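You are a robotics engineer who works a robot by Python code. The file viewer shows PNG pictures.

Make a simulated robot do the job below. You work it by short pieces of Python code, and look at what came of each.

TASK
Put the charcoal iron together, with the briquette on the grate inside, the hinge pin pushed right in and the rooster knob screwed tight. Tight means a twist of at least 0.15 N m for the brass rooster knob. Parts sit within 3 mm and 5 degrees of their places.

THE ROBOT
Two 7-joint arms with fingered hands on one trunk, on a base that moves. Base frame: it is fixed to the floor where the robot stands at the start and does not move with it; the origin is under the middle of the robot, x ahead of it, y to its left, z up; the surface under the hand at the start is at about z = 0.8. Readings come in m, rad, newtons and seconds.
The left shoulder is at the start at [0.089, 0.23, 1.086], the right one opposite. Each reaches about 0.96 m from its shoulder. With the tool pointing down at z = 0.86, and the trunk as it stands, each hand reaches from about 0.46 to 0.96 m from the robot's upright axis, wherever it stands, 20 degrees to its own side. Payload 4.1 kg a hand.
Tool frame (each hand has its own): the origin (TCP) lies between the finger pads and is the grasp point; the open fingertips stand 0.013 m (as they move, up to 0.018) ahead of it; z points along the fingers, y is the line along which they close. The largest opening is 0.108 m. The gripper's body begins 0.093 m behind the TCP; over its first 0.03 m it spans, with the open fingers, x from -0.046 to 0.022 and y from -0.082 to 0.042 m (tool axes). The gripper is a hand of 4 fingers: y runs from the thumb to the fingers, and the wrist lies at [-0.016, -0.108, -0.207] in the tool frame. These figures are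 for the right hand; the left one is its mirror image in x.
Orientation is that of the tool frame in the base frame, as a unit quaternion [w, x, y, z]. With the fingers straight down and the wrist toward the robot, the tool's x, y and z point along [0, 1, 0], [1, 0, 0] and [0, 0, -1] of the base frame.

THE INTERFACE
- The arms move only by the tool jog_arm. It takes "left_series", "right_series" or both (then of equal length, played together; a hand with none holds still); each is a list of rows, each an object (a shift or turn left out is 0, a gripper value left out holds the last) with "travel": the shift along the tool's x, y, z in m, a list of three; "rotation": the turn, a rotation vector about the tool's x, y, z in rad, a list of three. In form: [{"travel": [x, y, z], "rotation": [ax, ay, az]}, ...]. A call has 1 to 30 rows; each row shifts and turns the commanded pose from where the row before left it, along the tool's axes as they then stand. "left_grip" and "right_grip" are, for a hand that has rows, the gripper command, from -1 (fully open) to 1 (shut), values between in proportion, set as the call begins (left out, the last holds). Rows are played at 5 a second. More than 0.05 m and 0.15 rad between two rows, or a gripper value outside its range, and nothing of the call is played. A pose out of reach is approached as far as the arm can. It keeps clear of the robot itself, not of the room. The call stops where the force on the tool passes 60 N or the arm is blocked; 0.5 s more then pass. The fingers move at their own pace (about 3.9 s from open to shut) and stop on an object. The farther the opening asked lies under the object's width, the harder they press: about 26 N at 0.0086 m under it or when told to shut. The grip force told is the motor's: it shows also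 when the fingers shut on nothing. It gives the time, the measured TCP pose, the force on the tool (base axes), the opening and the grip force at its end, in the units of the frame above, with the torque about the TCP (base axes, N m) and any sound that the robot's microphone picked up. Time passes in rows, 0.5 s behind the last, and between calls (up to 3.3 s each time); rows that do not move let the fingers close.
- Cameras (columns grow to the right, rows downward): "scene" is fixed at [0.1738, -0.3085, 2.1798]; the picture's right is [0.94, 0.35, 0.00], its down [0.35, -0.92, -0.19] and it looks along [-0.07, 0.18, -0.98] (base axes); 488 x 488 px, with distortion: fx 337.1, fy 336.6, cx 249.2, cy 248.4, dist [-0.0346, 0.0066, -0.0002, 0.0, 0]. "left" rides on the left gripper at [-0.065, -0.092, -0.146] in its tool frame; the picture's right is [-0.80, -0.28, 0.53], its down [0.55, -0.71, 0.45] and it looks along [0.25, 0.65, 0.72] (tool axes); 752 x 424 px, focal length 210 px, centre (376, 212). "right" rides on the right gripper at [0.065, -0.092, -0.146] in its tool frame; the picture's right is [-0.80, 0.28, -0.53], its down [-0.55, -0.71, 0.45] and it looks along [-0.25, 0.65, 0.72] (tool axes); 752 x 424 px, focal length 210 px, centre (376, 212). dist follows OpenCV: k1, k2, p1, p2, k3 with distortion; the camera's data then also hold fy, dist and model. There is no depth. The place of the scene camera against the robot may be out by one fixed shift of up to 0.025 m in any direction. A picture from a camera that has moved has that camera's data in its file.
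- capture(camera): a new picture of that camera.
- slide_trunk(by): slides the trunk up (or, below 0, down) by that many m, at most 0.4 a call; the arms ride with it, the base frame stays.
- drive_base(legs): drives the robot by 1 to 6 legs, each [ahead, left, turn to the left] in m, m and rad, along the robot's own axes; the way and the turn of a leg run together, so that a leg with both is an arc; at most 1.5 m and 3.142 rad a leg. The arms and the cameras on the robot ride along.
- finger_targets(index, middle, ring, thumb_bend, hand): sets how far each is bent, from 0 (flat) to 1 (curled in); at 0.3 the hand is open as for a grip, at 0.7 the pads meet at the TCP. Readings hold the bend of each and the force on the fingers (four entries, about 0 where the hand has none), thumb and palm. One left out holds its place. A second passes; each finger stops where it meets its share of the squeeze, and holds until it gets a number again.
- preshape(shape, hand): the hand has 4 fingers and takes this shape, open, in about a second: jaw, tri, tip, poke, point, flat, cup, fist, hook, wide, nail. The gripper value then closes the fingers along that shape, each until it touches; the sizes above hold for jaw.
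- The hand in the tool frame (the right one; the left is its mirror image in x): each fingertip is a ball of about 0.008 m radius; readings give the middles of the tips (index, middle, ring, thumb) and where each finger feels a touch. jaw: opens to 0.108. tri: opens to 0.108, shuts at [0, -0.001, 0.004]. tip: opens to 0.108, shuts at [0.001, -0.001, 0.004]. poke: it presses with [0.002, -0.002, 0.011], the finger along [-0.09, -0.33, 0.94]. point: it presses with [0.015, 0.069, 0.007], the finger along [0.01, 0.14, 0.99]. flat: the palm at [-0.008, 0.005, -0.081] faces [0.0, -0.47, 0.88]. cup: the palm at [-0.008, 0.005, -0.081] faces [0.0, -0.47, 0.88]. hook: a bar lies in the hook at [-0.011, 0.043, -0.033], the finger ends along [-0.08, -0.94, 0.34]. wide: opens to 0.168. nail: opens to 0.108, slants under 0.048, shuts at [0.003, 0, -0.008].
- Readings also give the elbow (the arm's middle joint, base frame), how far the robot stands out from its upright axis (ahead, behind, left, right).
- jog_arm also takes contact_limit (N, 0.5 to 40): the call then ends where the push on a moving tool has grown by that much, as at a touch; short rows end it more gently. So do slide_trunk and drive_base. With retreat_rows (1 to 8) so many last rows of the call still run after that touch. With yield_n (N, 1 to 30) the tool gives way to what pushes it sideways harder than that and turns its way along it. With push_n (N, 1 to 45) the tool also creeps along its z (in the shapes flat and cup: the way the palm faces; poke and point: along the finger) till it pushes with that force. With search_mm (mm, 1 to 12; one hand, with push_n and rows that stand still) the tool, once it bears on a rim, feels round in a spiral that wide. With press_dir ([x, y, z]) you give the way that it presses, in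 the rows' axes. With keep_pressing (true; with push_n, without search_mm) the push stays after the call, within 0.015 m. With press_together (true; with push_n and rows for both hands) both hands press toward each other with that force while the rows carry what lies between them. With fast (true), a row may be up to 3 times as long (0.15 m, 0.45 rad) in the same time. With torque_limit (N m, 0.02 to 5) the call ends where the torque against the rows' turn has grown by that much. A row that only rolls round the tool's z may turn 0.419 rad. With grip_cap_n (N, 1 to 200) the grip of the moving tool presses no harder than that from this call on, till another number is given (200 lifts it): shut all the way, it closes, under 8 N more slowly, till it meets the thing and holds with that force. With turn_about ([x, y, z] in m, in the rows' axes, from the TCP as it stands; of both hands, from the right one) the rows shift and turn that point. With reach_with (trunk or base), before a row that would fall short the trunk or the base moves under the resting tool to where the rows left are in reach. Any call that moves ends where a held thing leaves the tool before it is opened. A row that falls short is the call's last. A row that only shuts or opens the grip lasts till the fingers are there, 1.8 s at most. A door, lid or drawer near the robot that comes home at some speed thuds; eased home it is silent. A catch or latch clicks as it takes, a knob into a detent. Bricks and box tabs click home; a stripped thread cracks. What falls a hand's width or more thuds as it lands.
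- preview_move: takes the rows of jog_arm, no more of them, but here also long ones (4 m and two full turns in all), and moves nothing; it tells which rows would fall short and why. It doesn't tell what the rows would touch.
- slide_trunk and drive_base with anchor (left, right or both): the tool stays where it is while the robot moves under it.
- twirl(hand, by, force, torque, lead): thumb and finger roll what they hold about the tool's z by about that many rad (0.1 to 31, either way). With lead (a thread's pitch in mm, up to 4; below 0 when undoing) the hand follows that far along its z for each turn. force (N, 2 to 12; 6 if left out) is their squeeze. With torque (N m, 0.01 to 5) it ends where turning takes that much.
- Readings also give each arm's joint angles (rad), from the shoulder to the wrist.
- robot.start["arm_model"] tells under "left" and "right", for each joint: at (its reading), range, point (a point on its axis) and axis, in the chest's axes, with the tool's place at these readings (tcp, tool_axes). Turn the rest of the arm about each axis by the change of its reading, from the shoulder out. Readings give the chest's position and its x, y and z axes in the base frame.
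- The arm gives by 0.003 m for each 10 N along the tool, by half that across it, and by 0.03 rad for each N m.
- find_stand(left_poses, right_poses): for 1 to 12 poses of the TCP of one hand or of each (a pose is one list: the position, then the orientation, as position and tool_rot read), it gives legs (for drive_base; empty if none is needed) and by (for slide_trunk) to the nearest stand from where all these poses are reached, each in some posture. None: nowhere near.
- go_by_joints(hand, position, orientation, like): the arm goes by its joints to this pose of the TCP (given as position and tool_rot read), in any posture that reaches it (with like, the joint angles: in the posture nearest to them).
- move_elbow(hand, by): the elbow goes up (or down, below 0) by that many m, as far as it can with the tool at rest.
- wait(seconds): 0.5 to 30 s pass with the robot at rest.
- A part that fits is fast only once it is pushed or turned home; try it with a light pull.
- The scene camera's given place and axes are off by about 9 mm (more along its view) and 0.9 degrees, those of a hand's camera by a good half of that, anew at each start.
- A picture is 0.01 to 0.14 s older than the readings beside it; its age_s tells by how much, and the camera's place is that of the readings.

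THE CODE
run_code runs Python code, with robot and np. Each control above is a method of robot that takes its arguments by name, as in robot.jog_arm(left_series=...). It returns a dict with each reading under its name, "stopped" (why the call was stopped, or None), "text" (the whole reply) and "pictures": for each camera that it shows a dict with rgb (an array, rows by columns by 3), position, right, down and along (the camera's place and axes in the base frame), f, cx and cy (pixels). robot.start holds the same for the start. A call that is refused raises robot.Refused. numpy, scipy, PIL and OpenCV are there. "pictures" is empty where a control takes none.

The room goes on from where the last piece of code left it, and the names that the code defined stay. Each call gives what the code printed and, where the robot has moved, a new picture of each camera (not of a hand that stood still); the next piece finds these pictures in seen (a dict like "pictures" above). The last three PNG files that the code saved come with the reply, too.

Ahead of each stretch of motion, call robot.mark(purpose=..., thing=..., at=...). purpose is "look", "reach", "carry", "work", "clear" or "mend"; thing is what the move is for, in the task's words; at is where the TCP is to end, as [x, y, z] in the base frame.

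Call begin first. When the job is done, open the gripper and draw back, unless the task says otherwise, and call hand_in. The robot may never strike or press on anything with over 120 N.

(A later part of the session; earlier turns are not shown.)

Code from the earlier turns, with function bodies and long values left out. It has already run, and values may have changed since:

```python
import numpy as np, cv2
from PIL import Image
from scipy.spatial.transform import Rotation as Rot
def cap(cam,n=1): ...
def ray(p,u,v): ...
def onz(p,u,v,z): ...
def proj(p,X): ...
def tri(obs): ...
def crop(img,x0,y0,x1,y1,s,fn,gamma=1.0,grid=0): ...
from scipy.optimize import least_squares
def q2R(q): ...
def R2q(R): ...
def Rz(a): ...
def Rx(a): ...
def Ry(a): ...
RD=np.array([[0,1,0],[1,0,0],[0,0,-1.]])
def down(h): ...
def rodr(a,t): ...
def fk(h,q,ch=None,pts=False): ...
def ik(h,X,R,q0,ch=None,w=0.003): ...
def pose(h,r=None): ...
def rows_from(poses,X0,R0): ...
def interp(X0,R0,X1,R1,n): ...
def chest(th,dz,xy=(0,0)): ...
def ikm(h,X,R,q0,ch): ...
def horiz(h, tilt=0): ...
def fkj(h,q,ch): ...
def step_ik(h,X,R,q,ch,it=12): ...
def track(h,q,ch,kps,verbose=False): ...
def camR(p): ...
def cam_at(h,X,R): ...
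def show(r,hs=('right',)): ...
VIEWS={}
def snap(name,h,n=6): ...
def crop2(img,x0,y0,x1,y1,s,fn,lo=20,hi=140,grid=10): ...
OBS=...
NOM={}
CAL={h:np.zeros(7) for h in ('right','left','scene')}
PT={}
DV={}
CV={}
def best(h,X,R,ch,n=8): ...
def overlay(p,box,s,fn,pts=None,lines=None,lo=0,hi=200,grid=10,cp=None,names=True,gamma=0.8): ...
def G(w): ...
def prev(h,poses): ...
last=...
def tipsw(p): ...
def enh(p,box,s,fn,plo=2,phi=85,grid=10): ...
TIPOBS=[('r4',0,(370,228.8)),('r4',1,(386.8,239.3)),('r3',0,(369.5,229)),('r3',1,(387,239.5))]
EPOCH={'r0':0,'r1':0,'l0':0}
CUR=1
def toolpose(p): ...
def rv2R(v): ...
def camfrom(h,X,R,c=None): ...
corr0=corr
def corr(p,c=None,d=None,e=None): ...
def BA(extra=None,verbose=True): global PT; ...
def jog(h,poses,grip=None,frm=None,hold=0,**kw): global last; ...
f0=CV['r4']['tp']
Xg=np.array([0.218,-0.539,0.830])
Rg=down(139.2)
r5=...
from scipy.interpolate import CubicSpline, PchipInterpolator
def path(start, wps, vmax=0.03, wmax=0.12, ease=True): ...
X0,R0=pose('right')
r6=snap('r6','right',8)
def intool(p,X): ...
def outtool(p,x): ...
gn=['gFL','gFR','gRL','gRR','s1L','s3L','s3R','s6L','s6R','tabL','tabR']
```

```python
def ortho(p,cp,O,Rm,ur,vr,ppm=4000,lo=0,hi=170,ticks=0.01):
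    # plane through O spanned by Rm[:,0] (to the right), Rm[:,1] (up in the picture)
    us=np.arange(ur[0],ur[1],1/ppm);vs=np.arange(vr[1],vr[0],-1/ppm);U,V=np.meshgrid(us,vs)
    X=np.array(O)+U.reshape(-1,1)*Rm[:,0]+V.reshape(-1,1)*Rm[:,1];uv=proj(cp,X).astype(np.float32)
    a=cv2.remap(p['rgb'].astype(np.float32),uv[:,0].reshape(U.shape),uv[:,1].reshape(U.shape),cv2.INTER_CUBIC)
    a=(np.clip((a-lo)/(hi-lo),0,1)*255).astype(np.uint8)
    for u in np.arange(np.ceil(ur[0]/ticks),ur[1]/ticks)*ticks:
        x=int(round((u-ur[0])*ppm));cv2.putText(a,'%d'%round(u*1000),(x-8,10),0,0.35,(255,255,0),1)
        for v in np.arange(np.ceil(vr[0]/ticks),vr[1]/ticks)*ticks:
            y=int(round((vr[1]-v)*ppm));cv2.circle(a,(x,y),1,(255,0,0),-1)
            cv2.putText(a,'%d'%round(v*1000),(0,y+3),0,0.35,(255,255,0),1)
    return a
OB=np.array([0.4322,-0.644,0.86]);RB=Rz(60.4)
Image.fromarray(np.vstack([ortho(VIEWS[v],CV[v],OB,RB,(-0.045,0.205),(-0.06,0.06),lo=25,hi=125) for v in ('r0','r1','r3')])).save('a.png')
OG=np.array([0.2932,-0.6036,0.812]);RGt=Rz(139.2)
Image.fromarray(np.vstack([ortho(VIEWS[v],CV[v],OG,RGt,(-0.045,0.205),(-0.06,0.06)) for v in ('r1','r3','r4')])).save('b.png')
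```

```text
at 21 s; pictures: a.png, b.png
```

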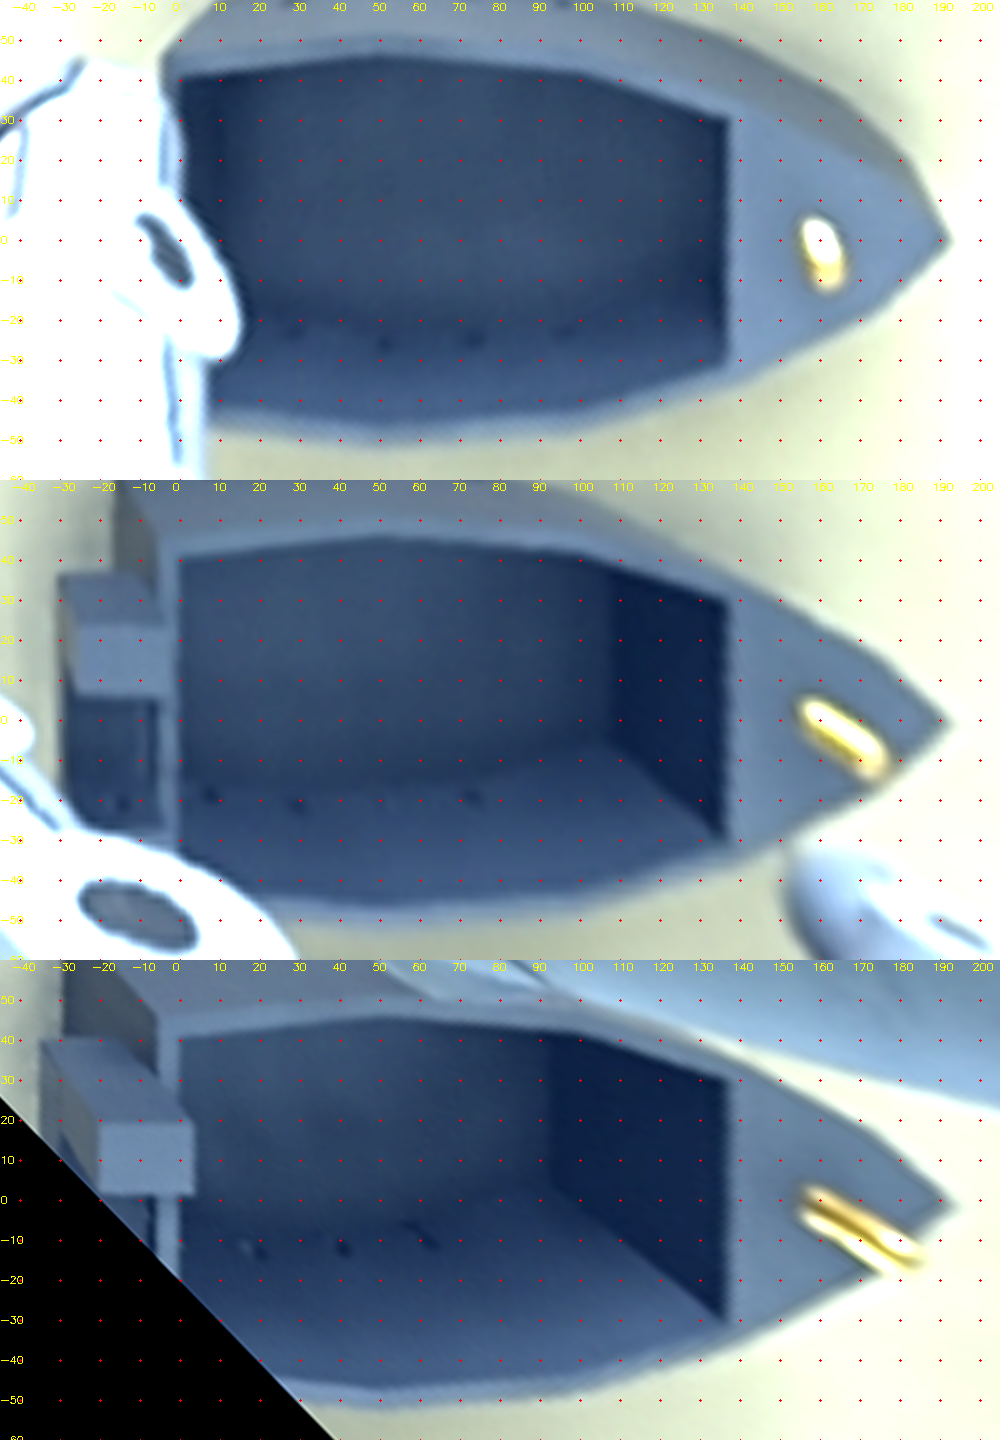

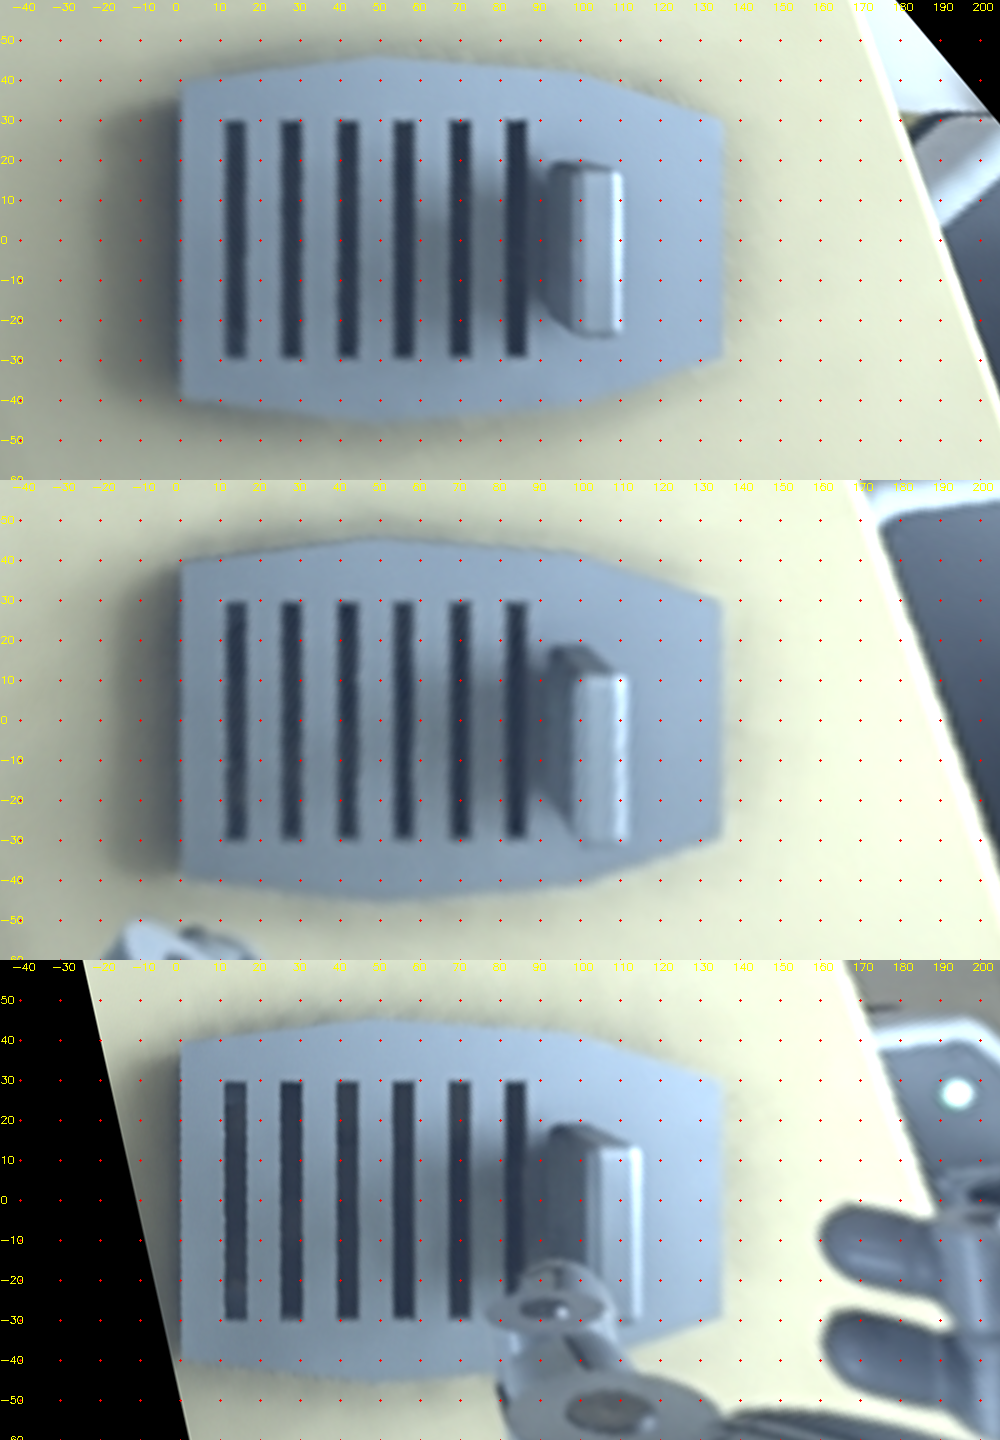

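```python
from scipy.ndimage import map_coordinates, gaussian_filter
def edge_pts(p,cp,A,B,rng_=3.0,step=1.5,sign=0,trim=2.0,minG=2.0,mask=None):
    if 'fl' not in p: p['fl']=p['rgb'].astype(float)
    a,b=proj(cp,[A,B]);L=np.linalg.norm(b-a)
    if L<2*trim+1: return np.zeros((0,2))
    t=(b-a)/L;n=np.array([-t[1],t[0]]);ss=np.arange(trim,L-trim+1e-6,step);os_=np.arange(-rng_-0.5,rng_+0.51,0.25)
    P=a+ss[:,None,None]*t+os_[None,:,None]*n;H,W=p['rgb'].shape[:2]
    I=cv2.remap(p['rgb'].astype(np.float32),P[...,0].astype(np.float32),P[...,1].astype(np.float32),cv2.INTER_CUBIC)
    D=(I[:,4:]-I[:,:-4]);g=np.sqrt((D**2).mean(2));oo=os_[2:-2]
    if sign: g=g*(np.sign(D.mean(2))==sign)
    out=[]
    for i in range(len(ss)):
        c=a+ss[i]*t
        if not(3<c[0]<W-4 and 3<c[1]<H-4): continue
        if mask is not None and mask[int(c[1]),int(c[0])]: continue
        k=g[i].argmax()
        if k<2 or k>len(oo)-3 or g[i,k]<minG: continue
        y0,y1,y2=g[i,k-2],g[i,k],g[i,k+2];d=0.5*0.5*(y0-y2)/(y0-2*y1+y2-1e-9)
        out.append(c+(oo[k]+d)*n)
    return np.array(out).reshape(-1,2)
def fit_edges(fun,x0,sig,rngs=(4,2.5,1.5),quiet=False,**kw):
    # fun(x) -> list of (view, cam, A, B[, opts])
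    x=np.array(x0,float);x0=x.copy();sig=np.array(sig,float)
    for rg in rngs:
        E=[edge_pts(s[0],s[1],s[2],s[3],rg,**{**kw,**(s[4] if len(s)>4 else {})}) for s in fun(x)]
        def f(x,split=False):
            r=[]
            for s,e in zip(fun(x),E):
                a,b=proj(s[1],[s[2],s[3]]);t=(b-a)/np.linalg.norm(b-a);r.append(((e-a)@np.array([-t[1],t[0]]))/0.3)
            return r if split else np.concatenate(r+[(x-x0)/sig])
        s=least_squares(f,x,loss='cauchy',f_scale=1.5,x_scale=sig);x=s.x
    if not quiet:
        print('fit',x,'sd',np.sqrt(np.diag(np.linalg.inv(s.jac.T@s.jac))))
        print('  edge res',[(len(r),round(float(np.median(r))*0.3,2)) if len(r) else None for r in f(x,True)])
    return x
mm=0.001
GO=np.array([[0,39.5,0],[50,45,0],[100,41,0],[135,29.3,0],[135,-29.3,0],[100,-41,0],[50,-45,0],[0,-39.5,0]])*mm
def loop(P): return [(P[i],P[(i+1)%len(P)]) for i in range(len(P))]
def slots(u0=11.0,w=5.6,pitch=14.07,hw=29.7):
    return sum([loop(np.array([[u0+i*pitch,hw,0],[u0+w+i*pitch,hw,0],[u0+w+i*pitch,-hw,0],[u0+i*pitch,-hw,0]])*mm) for i in range(6)],[])
def gmodel(s):
    P=np.array([[0,s[0],0],[50,s[1],0],[100,s[2],0],[s[4],s[3],0]]);P=np.r_[P,(P*[1,-1,1])[::-1]]*mm
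    return loop(P)+slots(*s[5:9])
def handmask(poly):
    m=np.zeros((424,752),np.uint8);cv2.fillPoly(m,[np.array(poly,np.int32)],1);return m
M4=handmask([(318,272),(335,253),(372,272),(385,262),(360,235),(358,222),(395,172),(440,140),(752,140),(752,424),(600,424),(420,335),(365,320),(345,312),(343,292)])
def fun(x):
    o=[];R=Rz(x[3])
    for v in ('r2','r3','r4'):
        o+=[(VIEWS[v],CV[v],x[:3]+R@A,x[:3]+R@B,{'mask':M4 if v=='r4' else None}) for A,B in gmodel(x[4:])]
    return o
xg=fit_edges(fun,np.r_[OG,139.2,39.5,45,41,29.3,135,11,5.6,14.07,29.7],[.003]*3+[1]+[1]*9,rngs=(2,1.5))
GS=xg[4:]
def bmodel(s):
    P=np.array([[0,s[0],0],[51,s[1],0],[101,s[2],0],[s[4],s[3],0]]);P=np.r_[P,(P*[1,-1,1])[::-1]]*mm
    return loop(P)
M0=handmask([(334,345),(345,325),(355,305),(370,300),(380,272),(390,262),(395,235),(372,212),(375,195),(440,140),(752,140),(752,424),(600,424),(400,350),(345,370)])
M3=handmask([(345,280),(358,222),(395,172),(440,140),(752,140),(752,424),(600,424),(487,283),(447,306),(425,330),(350,312)])
MK={'r0':M0,'r1':M0,'r2':M0,'r3':M3}
def fun(x):
    o=[];R=Rz(x[3])
    for v in MK: o+=[(VIEWS[v],CV[v],x[:3]+R@A,x[:3]+R@B,{'mask':MK[v],'sign':-1}) for A,B in bmodel(x[4:])]
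    return o
xb=fit_edges(fun,np.r_[OB,60.4,40.5,46,42,30,137],[.003]*3+[1]+[1]*5,rngs=(2,1.5));BS=xb[4:]
M6=handmask([(336,258),(354,235),(360,222),(380,195),(440,140),(752,140),(752,424),(600,424),(420,317),(375,305),(352,285),(350,270)])
CTOOL=camfrom('right',np.zeros(3),np.eye(3))
def gfit(p,x0,**kw):
    def fun(x):
        R=rv2R(x[3:])@RD.T;c=np.array([0.0975,0,0]);return [(p,CTOOL,x[:3]+R@(A-c),x[:3]+R@(B-c),{'mask':M6}) for i,(A,B) in enumerate(gmodel(GS)) if i<8 or (i-8)%4 in kw.get('sl',(0,3))]
    return fit_edges(fun,x0,[.003]*3+[.05]*3,rngs=kw.get('rngs',(3,2,1.5)))
x5=gfit(r5,[0,-0.002,0.018,0,0,0],sl=(0,1,2,3))
x6=gfit(r6,x5+[0,0,0,-0.03,0,0])
```

```text
fit [  0.2935  -0.6032   0.8112 139.3322  39.8571  45.6913  41.6752  29.7016 135.7769  11.0975   5.3598  14.0479  29.8681] sd [0.     0.     0.0002 0.0214 0.0667 0.0559 0.0722 0.0822 0.1016 0.0286 0.0189 0.0118 0.0549]
  edge res [(30, 0.11), (32, 0.06), (23, 0.14), (41, 0.04), (24, 0.19), (27, 0.03), (22, 0.04), (42, 0.08), None, (32, -0.01), None, (31, 0.2), None, (33, 0.05), None, (32, 0.23), None, (33, 0.0), None, (33, 0.19), (1, 0.16), (34, -0.03), None, (34, 0.18), (1, 0.03), (35, -0.01), None, (35, 0.17), (2, 0.14), (37, 0.02), None, (36, 0.07), (24, 0.35), (24, -0.66), (16, -0.2), (27, 0.01), (14, 0.1), (20, 0.0), (22, -0.04), (42, 0.08), None, (30, -0.0), None, (30, 0.25), None, (29, 0.13), None, (30, 0.11), None, (29, 0.06), None, (29, 0.13), None, (28, 0.25), None, (29, 0.14), None, (28, 0.08), None, (28, 0.12), None, (28, 0.12), None, (28, 0.06), (55, -0.05), (38, -0.11), (21, -0.15), (32, -0.06), (6, 0.1), (18, -0.17), (44, -0.34), (69, -0.02), (4, -0.15), (48, -0.15), (4, 0.04), (49, -0.24), (4, -0.06), (45, -0.07), (3, -0.02), (46, -0.25), (3, -0.15), (43, -0.02), (3, 0.15), (43, -0.14),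 (3, 0.04), (40, 0.01), (2, 0.26), (41, -0.06), (2, -0.06), (32, -0.01), (2, 0.2), (39, -0.04), (2, 0.05), (25, 0.56), None, (27, 0.03)]
fit [  0.4318  -0.6445   0.8605  60.1466  40.8325  46.8106  42.4592  30.625  137.2861] sd [0.0001 0.0001 0.0001 0.0718 0.1284 0.0758 0.1008 0.1741 0.1046]
  edge res [(18, -0.02), (18, -0.06), (13, -0.15), (19, -0.11), (11, 0.08), (14, 0.12), (11, 0.19), None, (20, -0.04), (16, 0.07), (9, 0.13), (18, 0.05), (7, -0.26), (15, -0.05), (9, -0.04), (27, -0.03), (19, -0.09), (15, 0.01), (9, 0.01), (17, -0.0), (2, -0.22), (15, 0.07), (10, 0.1), (25, 0.14), (26, 0.05), (3, 0.12), (9, 0.13), (26, 0.04), (7, 0.01), (23, -0.05), (11, -0.1), (23, -0.02)]
fit [ 0.0018 -0.0017  0.017   0.0013 -0.004  -0.0306] sd [0.     0.     0.0001 0.0015 0.0014 0.0005]
  edge res [(67, -0.0), (43, -0.03), (22, -0.02), (10, -0.07), None, (21, 0.21), (52, -0.2), (61, 0.15), (6, -0.07), (58, -0.31), (5, 0.05), (59, -0.35), (5, -0.02), (54, -0.17), (4, 0.0), (55, -0.33), (4, -0.05), (51, -0.14), (4, 0.12), (52, -0.22), (3, -0.01), (48, -0.09), (3, 0.17), (49, -0.12), (3, 0.1), (39, -0.13), (2, 0.22), (46, -0.03), (2, 0.06), (12, -0.04), None, (21, -0.01)]
fit [ 0.0016 -0.001   0.0175 -0.0907 -0.0284 -0.0494] sd [0.     0.     0.0001 0.0018 0.0017 0.0005]
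  edge res [(65, -0.04), (44, 0.0), (24, 0.2), (10, -0.05), None, (20, 0.37), (52, -0.16), (72, 0.12), (5, 0.4), (57, 0.15), (5, -0.17), (53, -0.23), (4, -0.19), (50, -0.09), (3, -0.23), (48, 0.01), (3, -0.27), (45, 0.05), (2, -0.25), (20, 0.22)]
at 21 s; pictures: none, as the robot has not moved
```

```python
def tool_for_grate(xt,xb,z,pitch=-1.5,du=0,dv=0):
    Rgt=rv2R(xt[3:])@RD.T;Rg=Rz(xb[3])@Ry(pitch);c=xb[:3]+Rz(xb[3])@[0.0975+0.00075+du,dv,0];c[2]=z
    Rt=Rg@Rgt.T;return c-Rt@xt[:3],Rt
x6u=x6.copy();x6u[4]=-0.015
Xt,Rt=tool_for_grate(x6u,xb,0.888);print(Xt,Rt)
f0=corr(r6)['tp']
P=path(f0,[([0.43,-0.555,0.935],Rz(10)@Rt),([Xt[0],Xt[1],0.925],Rt),(Xt,Rt)],0.025,0.1)
if prev('right',P):
    jog('right',P,frm=f0)
    r7=snap('r7','right',8)
    x7=gfit(r7,x6)
    def blines(xb): return [[xb[:3]+Rz(xb[3])@A,xb[:3]+Rz(xb[3])@B] for A,B in bmodel(BS)]
    overlay(r7,(200,190,440,424),5,'a.png',{},blines(xb))
```

```text
[ 0.4834 -0.5585  0.9054] [[-0.8414  0.5383 -0.0468]
 [ 0.5402  0.8402 -0.047 ]
 [ 0.014  -0.0648 -0.9978]]
every row is in reach
right fingertips at the last pose, as now bent (base frame): [[0.478, -0.548, 0.901], [0.492, -0.556, 0.901], [0.505, -0.574, 0.976], [0.474, -0.571, 0.903]]
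t 25.3 stopped None
right [ 0.4855 -0.5596  0.9054] y [ 0.544  0.837 -0.065] z [-0.042 -0.05  -0.998] F [0.1, 0.3, -3.7] T [0.08, -0.07, 0.01] w 0.0051 gf 26.4 ff [10.4, 15.1, 0.0, 0.0, 25.4, 0.1] q [1.215, 0.843, -1.072, 1.325, 1.899, -1.239, -0.967] elb [0.1063, -0.5907, 1.1511]
  right_touch [[0.0107, 0.0025, 0.0035], [-0.0057, 0.0038, 0.0039], None, [0.0009, -0.0077, 0.0022]]
  right joints allow a turn about the tool's z of [3.665, -0.873]
fit [ 0.003  -0.0011  0.0166 -0.1054 -0.008  -0.0904] sd [0.     0.     0.0001 0.0016 0.0014 0.0005]
  edge res [(65, -0.1), (45, -0.1), (24, 0.54), (11, 0.02), None, (18, 0.15), (54, -0.09), (77, 0.11), (5, 0.95), (56, -0.1), (4, 0.95), (53, -0.0), (4, 0.93), (50, -0.03), (3, 0.86), (47, 0.01), (3, 0.89), (45, -0.0), (2, 0.8), (21, 0.03)]
at 25 s; pictures: scene, right, a.png
```

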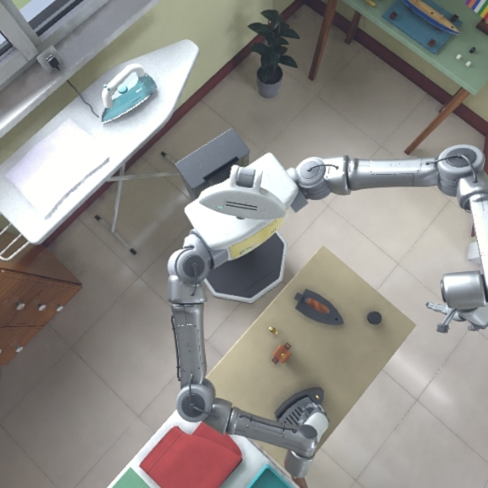

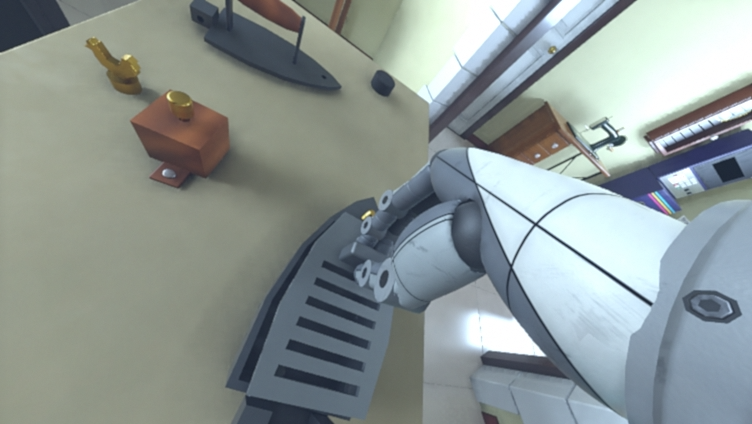

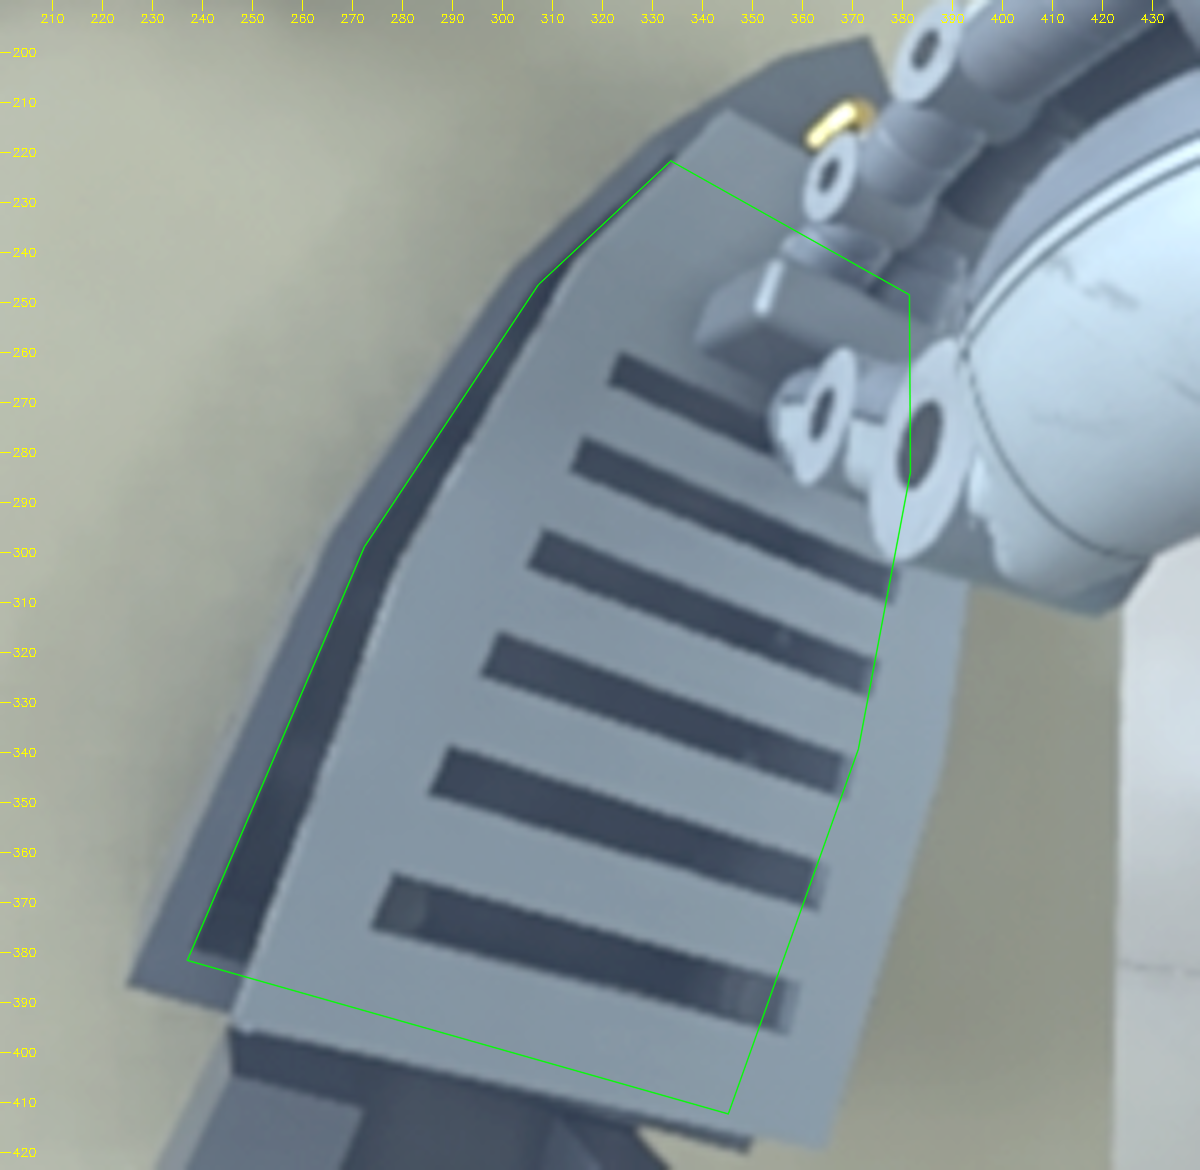

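```python
overlay(r7,(70,20,250,200),6,'a.png',PT)
overlay(r7,(180,0,440,120),5,'b.png',PT)
enh(r7,(215,360,375,424),8,'c.png',1,75)
```

```text
[30. 38. 50.] [ 94. 108. 116.]
at 25 s; pictures: a.png, b.png, c.png
```

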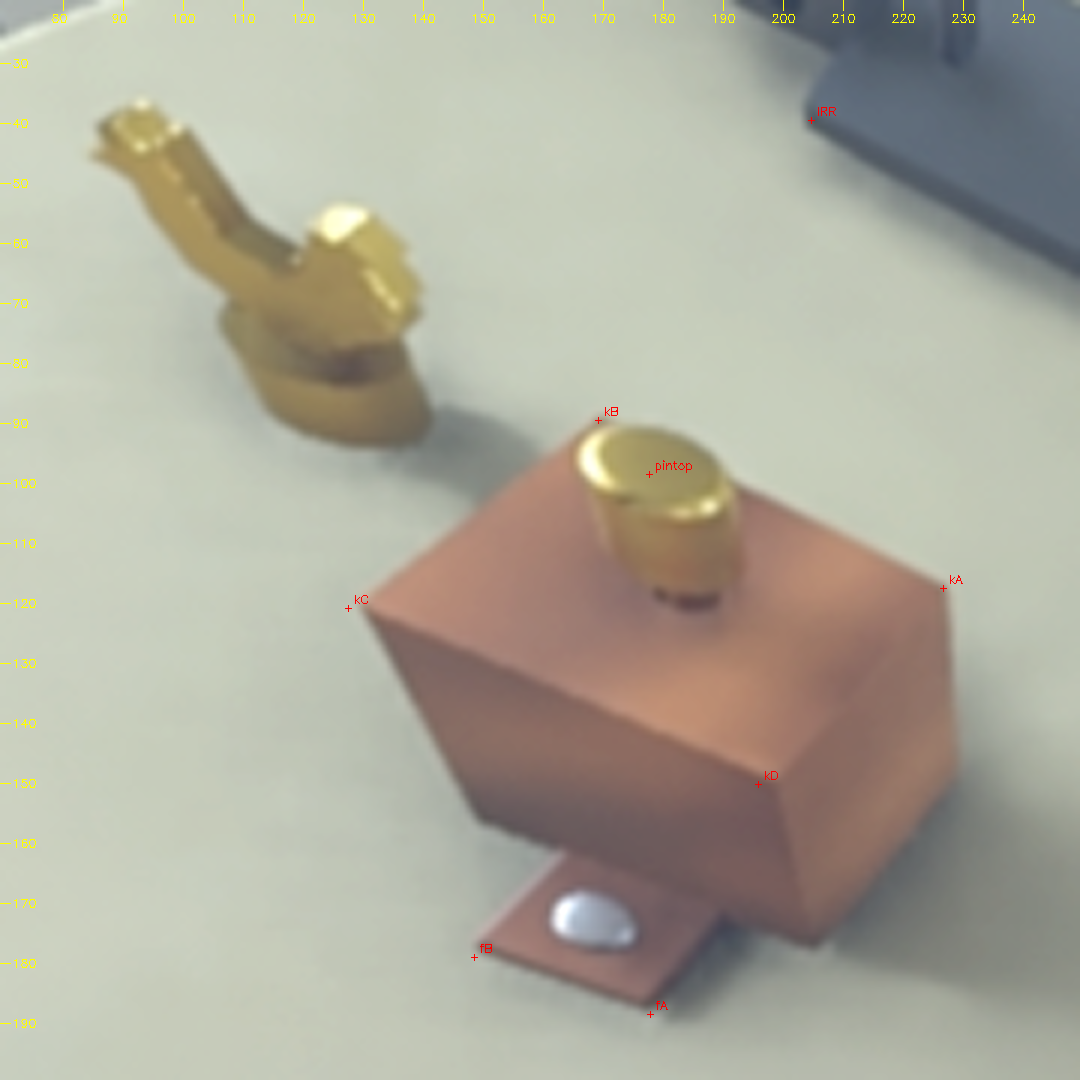

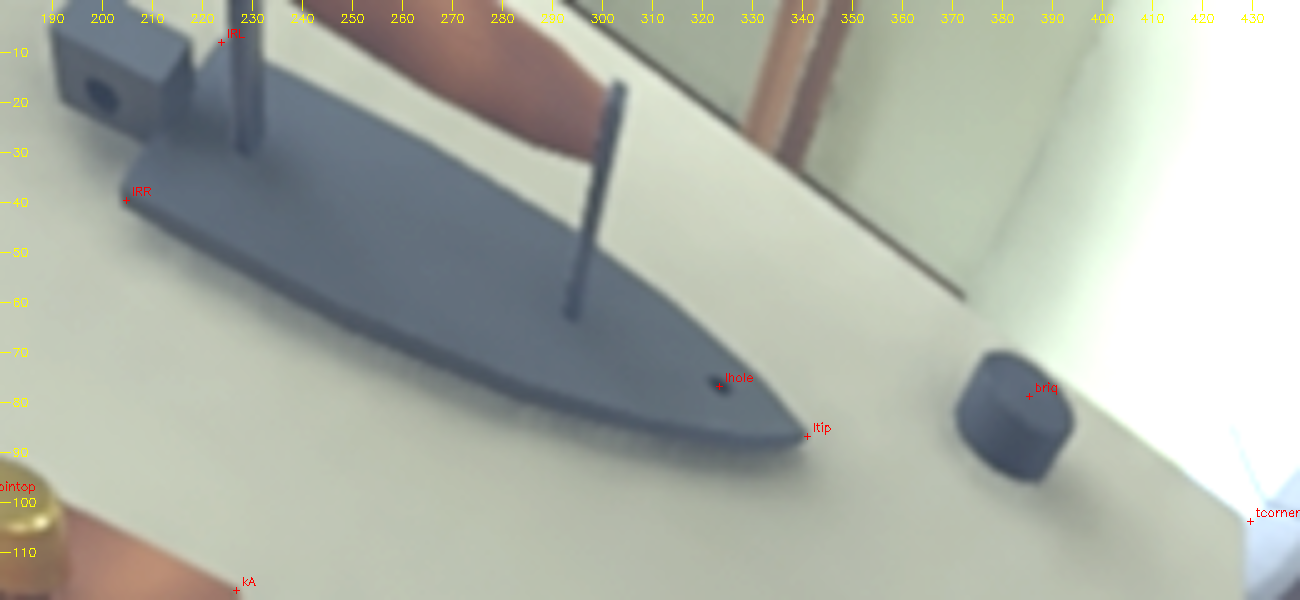

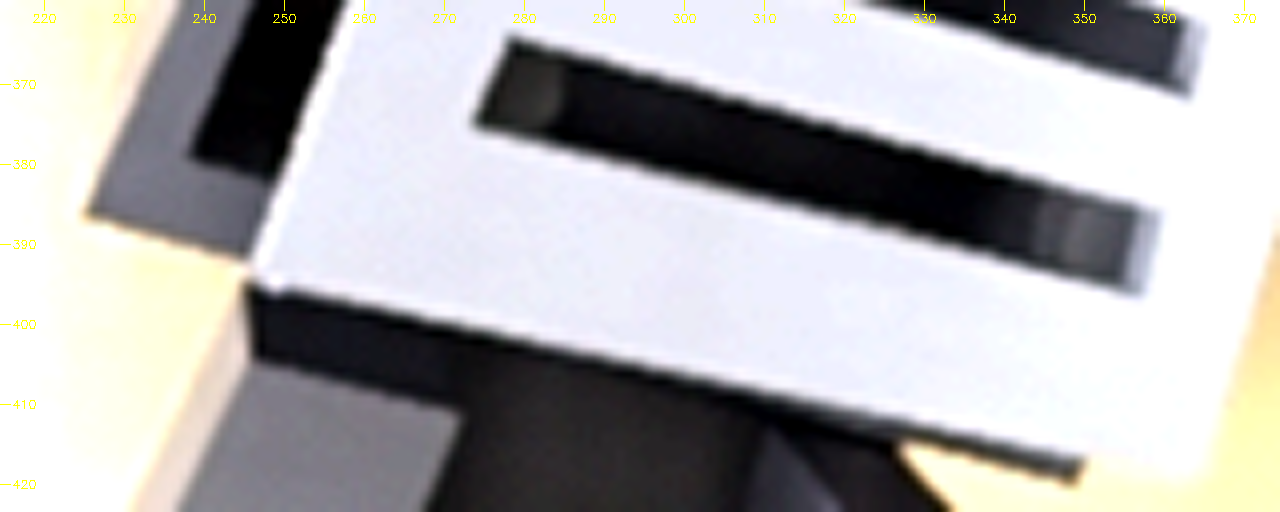

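```python
OBS['r7']={'kC':(129.5,120.3),'kA':(227.5,117.5),'kD':(198,149.5),'fB':(149,178),'fA':(178.3,187.3),'pintop':(179,97.5),'lhole':(323.6,76.6),'ltip':(341,86),'lRR':(203.5,36.8),'briq':(385,78),'tcorner':(428.5,103.5),'iRL':(238,379.3),'oRL':(224.5,386.3),'btip':(373,196.5),'LOF':(246.3,404.5)}
OBS['r1']['gFL']=(96,298.4);OBS['r1']['oRL']=(329.6,283.9);OBS['r0']['lRR']=(8.5,269.5)
BA()
MK={'r0':M0,'r1':M0,'r2':M0,'r3':M3}
def fun(x):
    o=[];R=Rz(x[3])
    for v in MK: o+=[(VIEWS[v],CV[v],x[:3]+R@A,x[:3]+R@B,{'mask':MK[v],'sign':-1}) for A,B in bmodel(x[4:])]
    o+=[(r7,CV['r7'],x[:3]+R@A,x[:3]+R@B,{'sign':-1}) for A,B in bmodel(x[4:])[:2]]
    return o
xb=fit_edges(fun,xb,[.003]*3+[1]+[1]*5,rngs=(2,1.5));BS=xb[4:]
def fun(x):
    o=[];R=Rz(x[3])
    for v in ('r2','r3','r4'):
        o+=[(VIEWS[v],CV[v],x[:3]+R@A,x[:3]+R@B,{'mask':M4 if v=='r4' else None}) for A,B in gmodel(x[4:])]
    return o
xg=fit_edges(fun,xg,[.003]*3+[1]+[1]*9,rngs=(2,1.5),quiet=True);GS=xg[4:];print(xg)
CTOOL=camfrom('right',np.zeros(3),np.eye(3))
x7=gfit(r7,x7,sl=(1,3))
def inb(X,xb_=None):
    xb_=xb if xb_ is None else xb_;return (Rz(xb_[3]).T@(np.array(X)-xb_[:3])*1000).round(1)
def gcorners(xt,tp):
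    R=rv2R(xt[3:])@RD.T;return [tp[0]+tp[1]@(xt[:3]+R@(A-[0.0975,0,0])) for A,B in gmodel(GS)[:8]]
print([inb(X) for X in gcorners(x7,CV['r7']['tp'])])
for n,uv in (('iRL',(238,379.3)),('oRL',(224.5,386.3)),('oRR',(349.5,420)),('btip',(373,196.5))): print(n,inb(onz(CV['r7'],*uv,xb[2])))
for n in ('LOF','LOR','LIR','LORb','studtop','flFR'):print(n,inb(PT[n]))
```

```text
right [ 0.0045 -0.0017  0.0085  0.0009 -0.0042 -0.0014  0.0007] +- [0.0005 0.0005 0.0009 0.0019 0.0018 0.0019 0.0017]
left [ 0.0024  0.0022  0.0003 -0.011   0.0063 -0.0018 -0.0013] +- [0.0025 0.0025 0.0026 0.0047 0.0048 0.0041 0.003 ]
scene [-0.0075  0.0021 -0.0083  0.0043  0.0014  0.0029 -0.0004] +- [0.0093 0.0095 0.0063 0.0072 0.0065 0.0035 0.003 ]
epochs [[ 0.001   0.0002 -0.0007]] [[0.0007 0.0007 0.0011]]
r0 rms 0.24 [-0.   0.2  0.  -0.   1.3  0.7] []
r1 rms 0.22 [-0.1 -0.2 -0.1  0.5  0.2 -0.5] []
s0 rms 0.25 [-0.  0.  0. -0.  0. -0.] []
l0 rms 0.09 [ 0.1  0.  -0.1  0.  -0.4  0.1] []
r4 rms 0.22 [ 0.  -0.  -0.4 -0.7 -0.3  0.8] []
r3 rms 0.24 [-0.   0.4  0.5  0.6  0.1  0.2] [('gRR', [0.4, -0.9])]
r2 rms 0.23 [ 0.3  0.   0.1  0.4 -0.7 -0.8] []
l2 rms 0.26 [-0.2 -0.   0.  -0.1  0.6 -0. ] []
r7 rms 0.21 [-0.1 -0.3 -0.1 -0.2 -0.7 -0.3] []
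tips [[0.9, -0.8], [-0.4, 0.3], [-0.0, 0.0], [-0.6, 0.1]]
LIR [ 0.4034 -0.6614  0.8805] [1.5 0.5 2.2]
LOF [ 0.4013 -0.634   0.8788] [0.4 0.4 1.2]
LOR [ 0.3894 -0.6528  0.8806] [1.6 0.5 2.4]
LORb [ 0.3947 -0.6534  0.8401] [1.5 0.5 2.7]
briq [ 0.6423 -0.1471  0.8279] [1.6 1.8 2. ]
btip [ 0.5277 -0.4759  0.8616] [1.  0.8 1.5]
fA [ 0.3356 -0.455   0.8011] [0.5 0.7 1.3]
fB [ 0.3134 -0.4475  0.8012] [0.5 0.7 1.3]
flFR [ 0.5296 -0.5386  0.8081] [3.7 1.6 4.1]
gFL [ 0.1712 -0.537   0.8116] [0.6 0.8 2. ]
gFR [ 0.2091 -0.4925  0.8109] [0.5 1.  1.9]
gRL [ 0.2679 -0.6331  0.8112] [0.4 0.4 2.5]
gRR [ 0.319  -0.5737  0.8125] [0.4 0.5 1.4]
iFL [ 0.4734 -0.5099  0.8607] [0.9 0.7 1.5]
iFR [ 0.527  -0.5403  0.8601] [1.1 0.7 1.6]
iRL [ 0.3968 -0.6237  0.8607] [0.4 0.4 1.3]
kA [ 0.3731 -0.3935  0.8502] [0.7 0.8 1.2]
kB [ 0.3268 -0.3759  0.8505] [0.7 0.9 1.3]
kC [ 0.3088 -0.4224  0.8501] [0.6 0.7 1.1]
kD [ 0.3547 -0.441   0.8511] [0.6 0.7 1.2]
lRL [ 0.3469 -0.133   0.8119] [1.3 2.3 2.1]
lRR [ 0.3318 -0.2221  0.8112] [1.  1.3 1.6]
lhole [ 0.5014 -0.2057  0.8137] [1.2 1.6 1.8]
ltip [ 0.5357 -0.211   0.8121] [1.3 1.6 1.8]
oRL [ 0.3899 -0.6255  0.8606] [0.4 0.4 1.2]
oRLb [ 0.3905 -0.6257  0.8006] [0.7 0.5 1.7]
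pintop [ 0.3415 -0.4092  0.8752] [0.6 0.7 1.1]
s1L [ 0.2104 -0.5713  0.8127] [0.5 0.8 2.6]
s3L [ 0.2317 -0.5897  0.8126] [0.4 0.7 2.8]
s3R [ 0.2701 -0.5447  0.813 ] [0.5 0.9 2.3]
s6L [ 0.2639 -0.6168  0.81  ] [0.4 0.5 2.8]
s6R [ 0.3019 -0.5722  0.8136] [0.6 0.7 2.3]
studtop [ 0.5128 -0.5051  0.8751] [1.1 0.8 1.6]
tabL [ 0.2058 -0.5532  0.8368] [0.5 1.  2.4]
tabR [ 0.2304 -0.5244  0.8386] [0.5 1.3 2.9]
tcorner [ 0.8173 -0.1159  0.8011] [2.7 2.5 2.7]
fit [  0.4319  -0.6443   0.861   60.2362  40.834   46.8272  42.612   30.5797 137.6086] sd [0.0001 0.0001 0.0001 0.0663 0.0936 0.0565 0.0772 0.1677 0.1017]
  edge res [(18, -0.1), (18, -0.09), (13, -0.22), (19, -0.12), (11, 0.09), (14, 0.17), (11, 0.22), None, (20, -0.02), (16, 0.13), (10, 0.17), (18, 0.02), (7, -0.37), (15, -0.12), (9, -0.12), (27, 0.01), (19, -0.06), (15, 0.07), (9, 0.08), (17, 0.02), (3, -0.48), (15, 0.01), (11, 0.06), (25, 0.06), (26, 0.02), (3, 0.19), (9, 0.2), (26, 0.04), (7, -0.06), (23, -0.02), (11, -0.03), (23, -0.03), (58, -0.02), (40, 0.02)]
[  0.2937  -0.6031   0.8113 139.4547  39.9235  45.726   41.7343  29.7343 135.8312  11.0754   5.3635  14.054   29.8839]
fit [ 0.003  -0.0012  0.0166 -0.1025 -0.0054 -0.0915] sd [0.     0.     0.0001 0.0015 0.0014 0.0005]
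  edge res [(65, -0.06), (45, -0.08), (24, 0.57), (11, -0.04), None, (18, 0.01), (54, -0.09), (79, 0.02), (55, -0.31), (56, -0.21), (51, -0.27), (53, -0.15), (49, -0.15), (50, -0.19), (46, -0.03), (47, -0.16), (36, -0.0), (45, -0.14), (19, -0.18), (21, -0.11)]
[array([-1.2, 35.9, 24.5]), array([48.5, 43.5, 26.5]), array([98.6, 41.2, 28.5]), array([134.8,  30.5,  29.9]), array([136.9, -29. ,  29.8]), array([101.5, -42.2,  28.3]), array([ 51.7, -47.9,  26.3]), array([  1.6, -43.9,  24.3])]
iRL [ 0.4 40.7  0. ]
oRL [-4.4 46.   0. ]
oRR [ -4.2 -46.1   0. ]
btip [194.4   0.4   0. ]
LOF [-6.3 31.7 17.8]
LOR [-28.5  32.7  19.6]
LIR [-29.   16.3  19.5]
LORb [-26.4  27.8 -21. ]
studtop [161.   -1.1  14.1]
flFR [140.3 -32.3 -52.9]
at 25 s; pictures: none, as the robot has not moved
```

```python
xa=x7.copy();xa[5]-=0.008
Xt,Rt=tool_for_grate(xa,xb,0.8705,pitch=-1.0)
f0=CV['r7']['tp']
jog('right',[(Xt+[0,0,0.014],Rt),(Xt+[0,0,0.007],Rt),(Xt,Rt)],frm=f0)
r8=snap('r8','right',8)
x8=gfit(r8,x7,sl=(1,3),rngs=(2.5,1.5,1.2))
BO=np.array([[-4.3,46,0],[51,51.8,0],[102,47.5,0]])*mm
def bfit(p):
    cp=corr(p)
    def fun(x):
        R=Rz(x[3]);o=[(p,cp,x[:3]+R@A,x[:3]+R@B,{'sign':-1}) for A,B in bmodel(BS)[:2]]
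        o+=[(p,cp,x[:3]+R@(np.array(A)*mm),x[:3]+R@(np.array(B)*mm),{'sign':-1}) for A,B in [([-4.3,33,0],[-4.3,46,0])]]
        return o
    return fit_edges(fun,xb,[.002,.002,.0005,0.3],rngs=(2.5,1.5))
xb8=bfit(r8)
print([inb(X,xb8) for X in gcorners(x8,corr(r8)['tp'])])
overlay(r8,(200,190,440,424),5,'a.png',{},blines(xb8),hi=150)
```

```text
t 26.4 stopped None
right [ 0.4832 -0.5576  0.8851] y [ 0.577  0.812 -0.088] z [-0.057 -0.068 -0.996] F [-0.3, -0.8, -3.7] T [0.1, -0.06, -0.02] w 0.005 gf 26.1 ff [11.0, 14.7, 0.0, 0.1, 26.0, 0.1] q [1.19, 0.841, -1.093, 1.353, 1.85, -1.192, -0.911] elb [0.1005, -0.5901, 1.1435]
  right_touch [[0.0097, 0.0029, 0.0044], [-0.0064, 0.0045, 0.0037], None, [0.001, -0.0082, 0.001]]
  right joints allow a turn about the tool's z of [3.665, -1.047]
fit [ 0.0025 -0.0012  0.0168 -0.0995 -0.0171 -0.0822] sd [0.     0.     0.0001 0.0014 0.0013 0.0005]
  edge res [(63, -0.07), (45, -0.06), (21, 0.47), (12, -0.1), None, (18, 0.05), (55, -0.09), (77, 0.04), (55, -0.25), (56, -0.22), (52, -0.22), (53, -0.1), (49, -0.06), (50, -0.13), (47, 0.07), (48, -0.07), (36, -0.0), (45, -0.04), (18, -0.08), (21, -0.0)]
Traceback (most recent call last):
  File "code26", line 16, in <module>
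    xb8=bfit(r8)
  File "code26", line 15, in bfit
    return fit_edges(fun,xb,[.002,.002,.0005,0.3],rngs=(2.5,1.5))
  File "code22", line 32, in fit_edges
    s=least_squares(f,x,loss='cauchy',f_scale=1.5,x_scale=sig);x=s.x
ValueError: Inconsistent shapes between `x_scale` and `x0`.
at 26 s; pictures: scene, right
```

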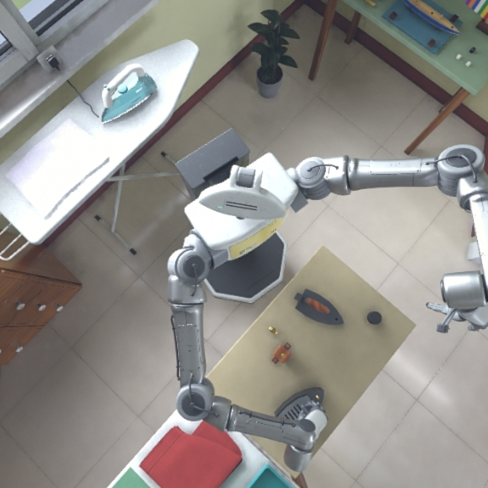

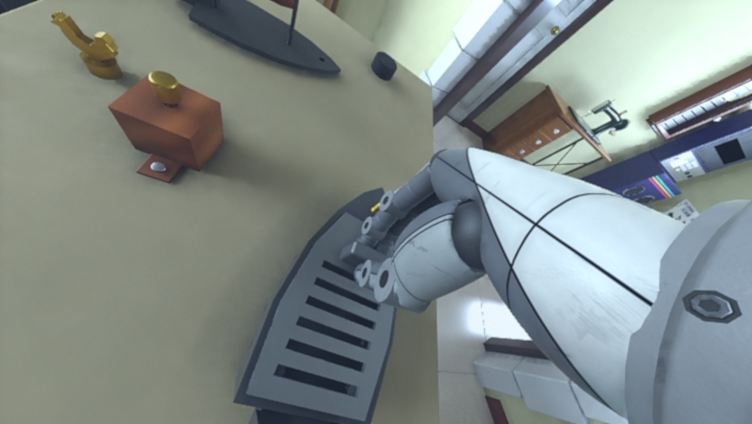

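```python
def bfit(p):
    cp=corr(p)
    def fun(x):
        R=Rz(x[3])
        return [(p,cp,x[:3]+R@(np.array(A)*mm),x[:3]+R@(np.array(B)*mm),{'sign':sg}) for A,B,sg in [([-4.3,33,0],[-4.3,46,0],-1),([-4.3,46,0],[51,x[4],0],-1),([45,-x[4]+0.63,0],[2,-46.66,0],-1),([0,40.83,0],[51,46.83,0],-1),([185,7,0],[194.4,0,0],-1),([194.4,0,0],[187,-5.6,0],-1)][:4]]
    return fit_edges(fun,np.r_[xb[:4],51.8],[.002,.002,.0005,0.3,1],rngs=(2.5,1.5))
xb8=bfit(r8)
print([inb(X,xb8) for X in gcorners(x8,corr(r8)['tp'])])
print([inb(X,xb) for X in gcorners(x8,corr(r8)['tp'])])
overlay(r8,(200,180,440,424),5,'a.png',{'btip':PT['btip']},blines(xb8),hi=150)
```

```text
fit [ 0.4315 -0.6457  0.8592 59.6207 52.7263] sd [0.0001 0.0001 0.0002 0.1057 0.0947]
  edge res [(13, -0.02), (71, -0.08), (45, 0.07), (49, 0.26)]
[array([ 1.9, 43.3,  7.7]), array([52. , 48.8,  8.3]), array([101.9,  44.6,   9. ]), array([137.7,  32.4,   9.5]), array([137.4, -27. ,  10. ]), array([101.5, -38.9,   9.7]), array([ 51.5, -42.6,   9. ]), array([  1.5, -36.6,   8.3])]
[array([ 1. , 42.9,  5.9]), array([51. , 48. ,  6.5]), array([101. ,  43.2,   7.1]), array([136.6,  30.6,   7.7]), array([135.7, -28.8,   8.2]), array([ 99.7, -40.3,   7.8]), array([ 49.6, -43.5,   7.2]), array([ -0.3, -36.9,   6.5])]
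at 26 s; pictures: a.png
```

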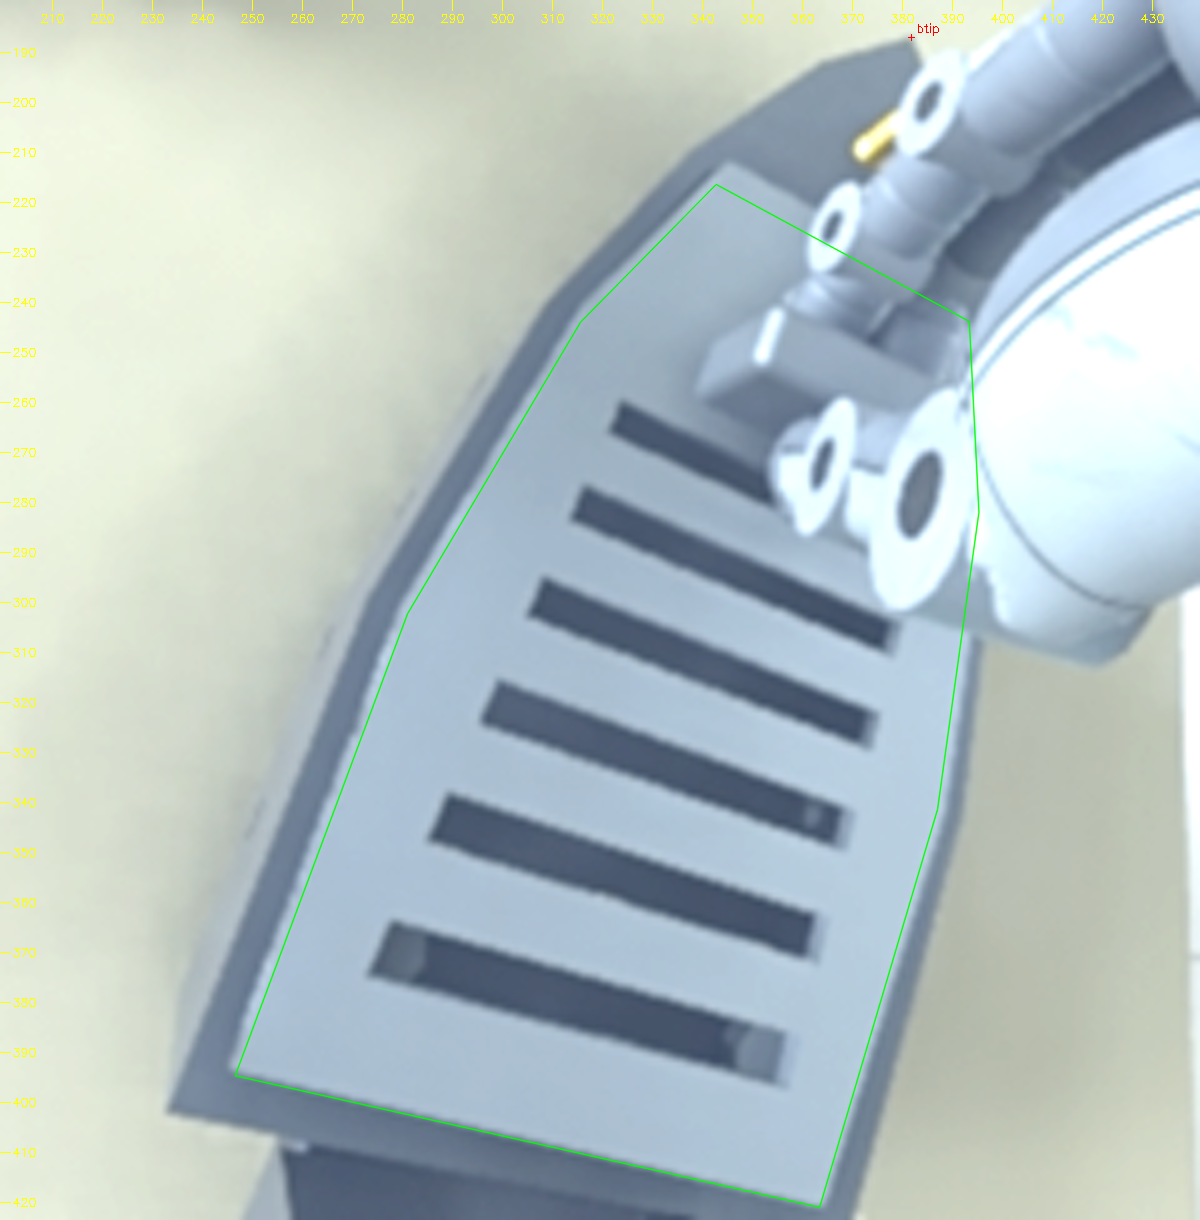

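```python
c8=corr(r8)
for uv in [(232.7,401.9),(381.9,187.1),(273,298.5),(308.5,240),(338,209.5),(363.5,192),(370,422),(391.5,343),(396,307)]: print(inb(onz(c8,*uv,xb[2])))
print()
for uv in [(224.5,386.3),(373,196.5),(265,297),(301,244),(331,216),(356,200.7)]: print(inb(onz(CV['r7'],*uv,xb[2])))
def bfit(p):
    cp=corr(p)
    def fun(x):
        R=Rz(x[3])
        return [(p,cp,x[:3]+R@(np.array(A)*mm),x[:3]+R@(np.array(B)*mm),{'sign':sg}) for A,B,sg in [([-4.3,33,0],[-4.3,46,0],-1),([-4.3,46,0],[51,x[4],0],-1),([45,-x[4]+0.63,0],[2,-46.66,0],-1),([51,x[4],0],[102,x[4]-4.2,0],-1),([75,-x[4]+2,0],[51,-x[4],0],-1)]]
    return fit_edges(fun,np.r_[xb[:4],51.8],[.002,.002,.0005,0.15,1],rngs=(2.5,1.5))
xb8=bfit(r8)
print([inb(X,xb8) for X in gcorners(x8,corr(r8)['tp'])])
```

```text
[-4.7 46.   0. ]
[194.2   0.    0. ]
[50.4 52.2  0. ]
[99.8 48.1  0. ]
[139.7  35.9   0. ]
[174.2  18.5   0. ]
[ -1.4 -45.5   0. ]
[ 48.8 -51.3   0. ]
[ 77.2 -49.1   0. ]

[-4.4 46.   0. ]
[194.4   0.4   0. ]
[49.3 52.1  0. ]
[99.4 48.1  0. ]
[140.6  35.5   0. ]
[175.   17.9   0. ]
fit [ 0.4316 -0.6449  0.8606 60.2849 51.9625] sd [0.     0.0001 0.0002 0.0479 0.072 ]
  edge res [(13, -0.02), (72, -0.0), (45, -0.01), (45, 0.01), (18, 0.04)]
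[array([ 1.7, 43. ,  6.3]), array([51.7, 47.9,  6.9]), array([101.7,  43.1,   7.6]), array([137.3,  30.5,   8.1]), array([136.3, -28.9,   8.6]), array([100.3, -40.3,   8.2]), array([ 50.2, -43.5,   7.6]), array([  0.3, -36.9,   6.9])]
at 26 s; pictures: none, as the robot has not moved
```

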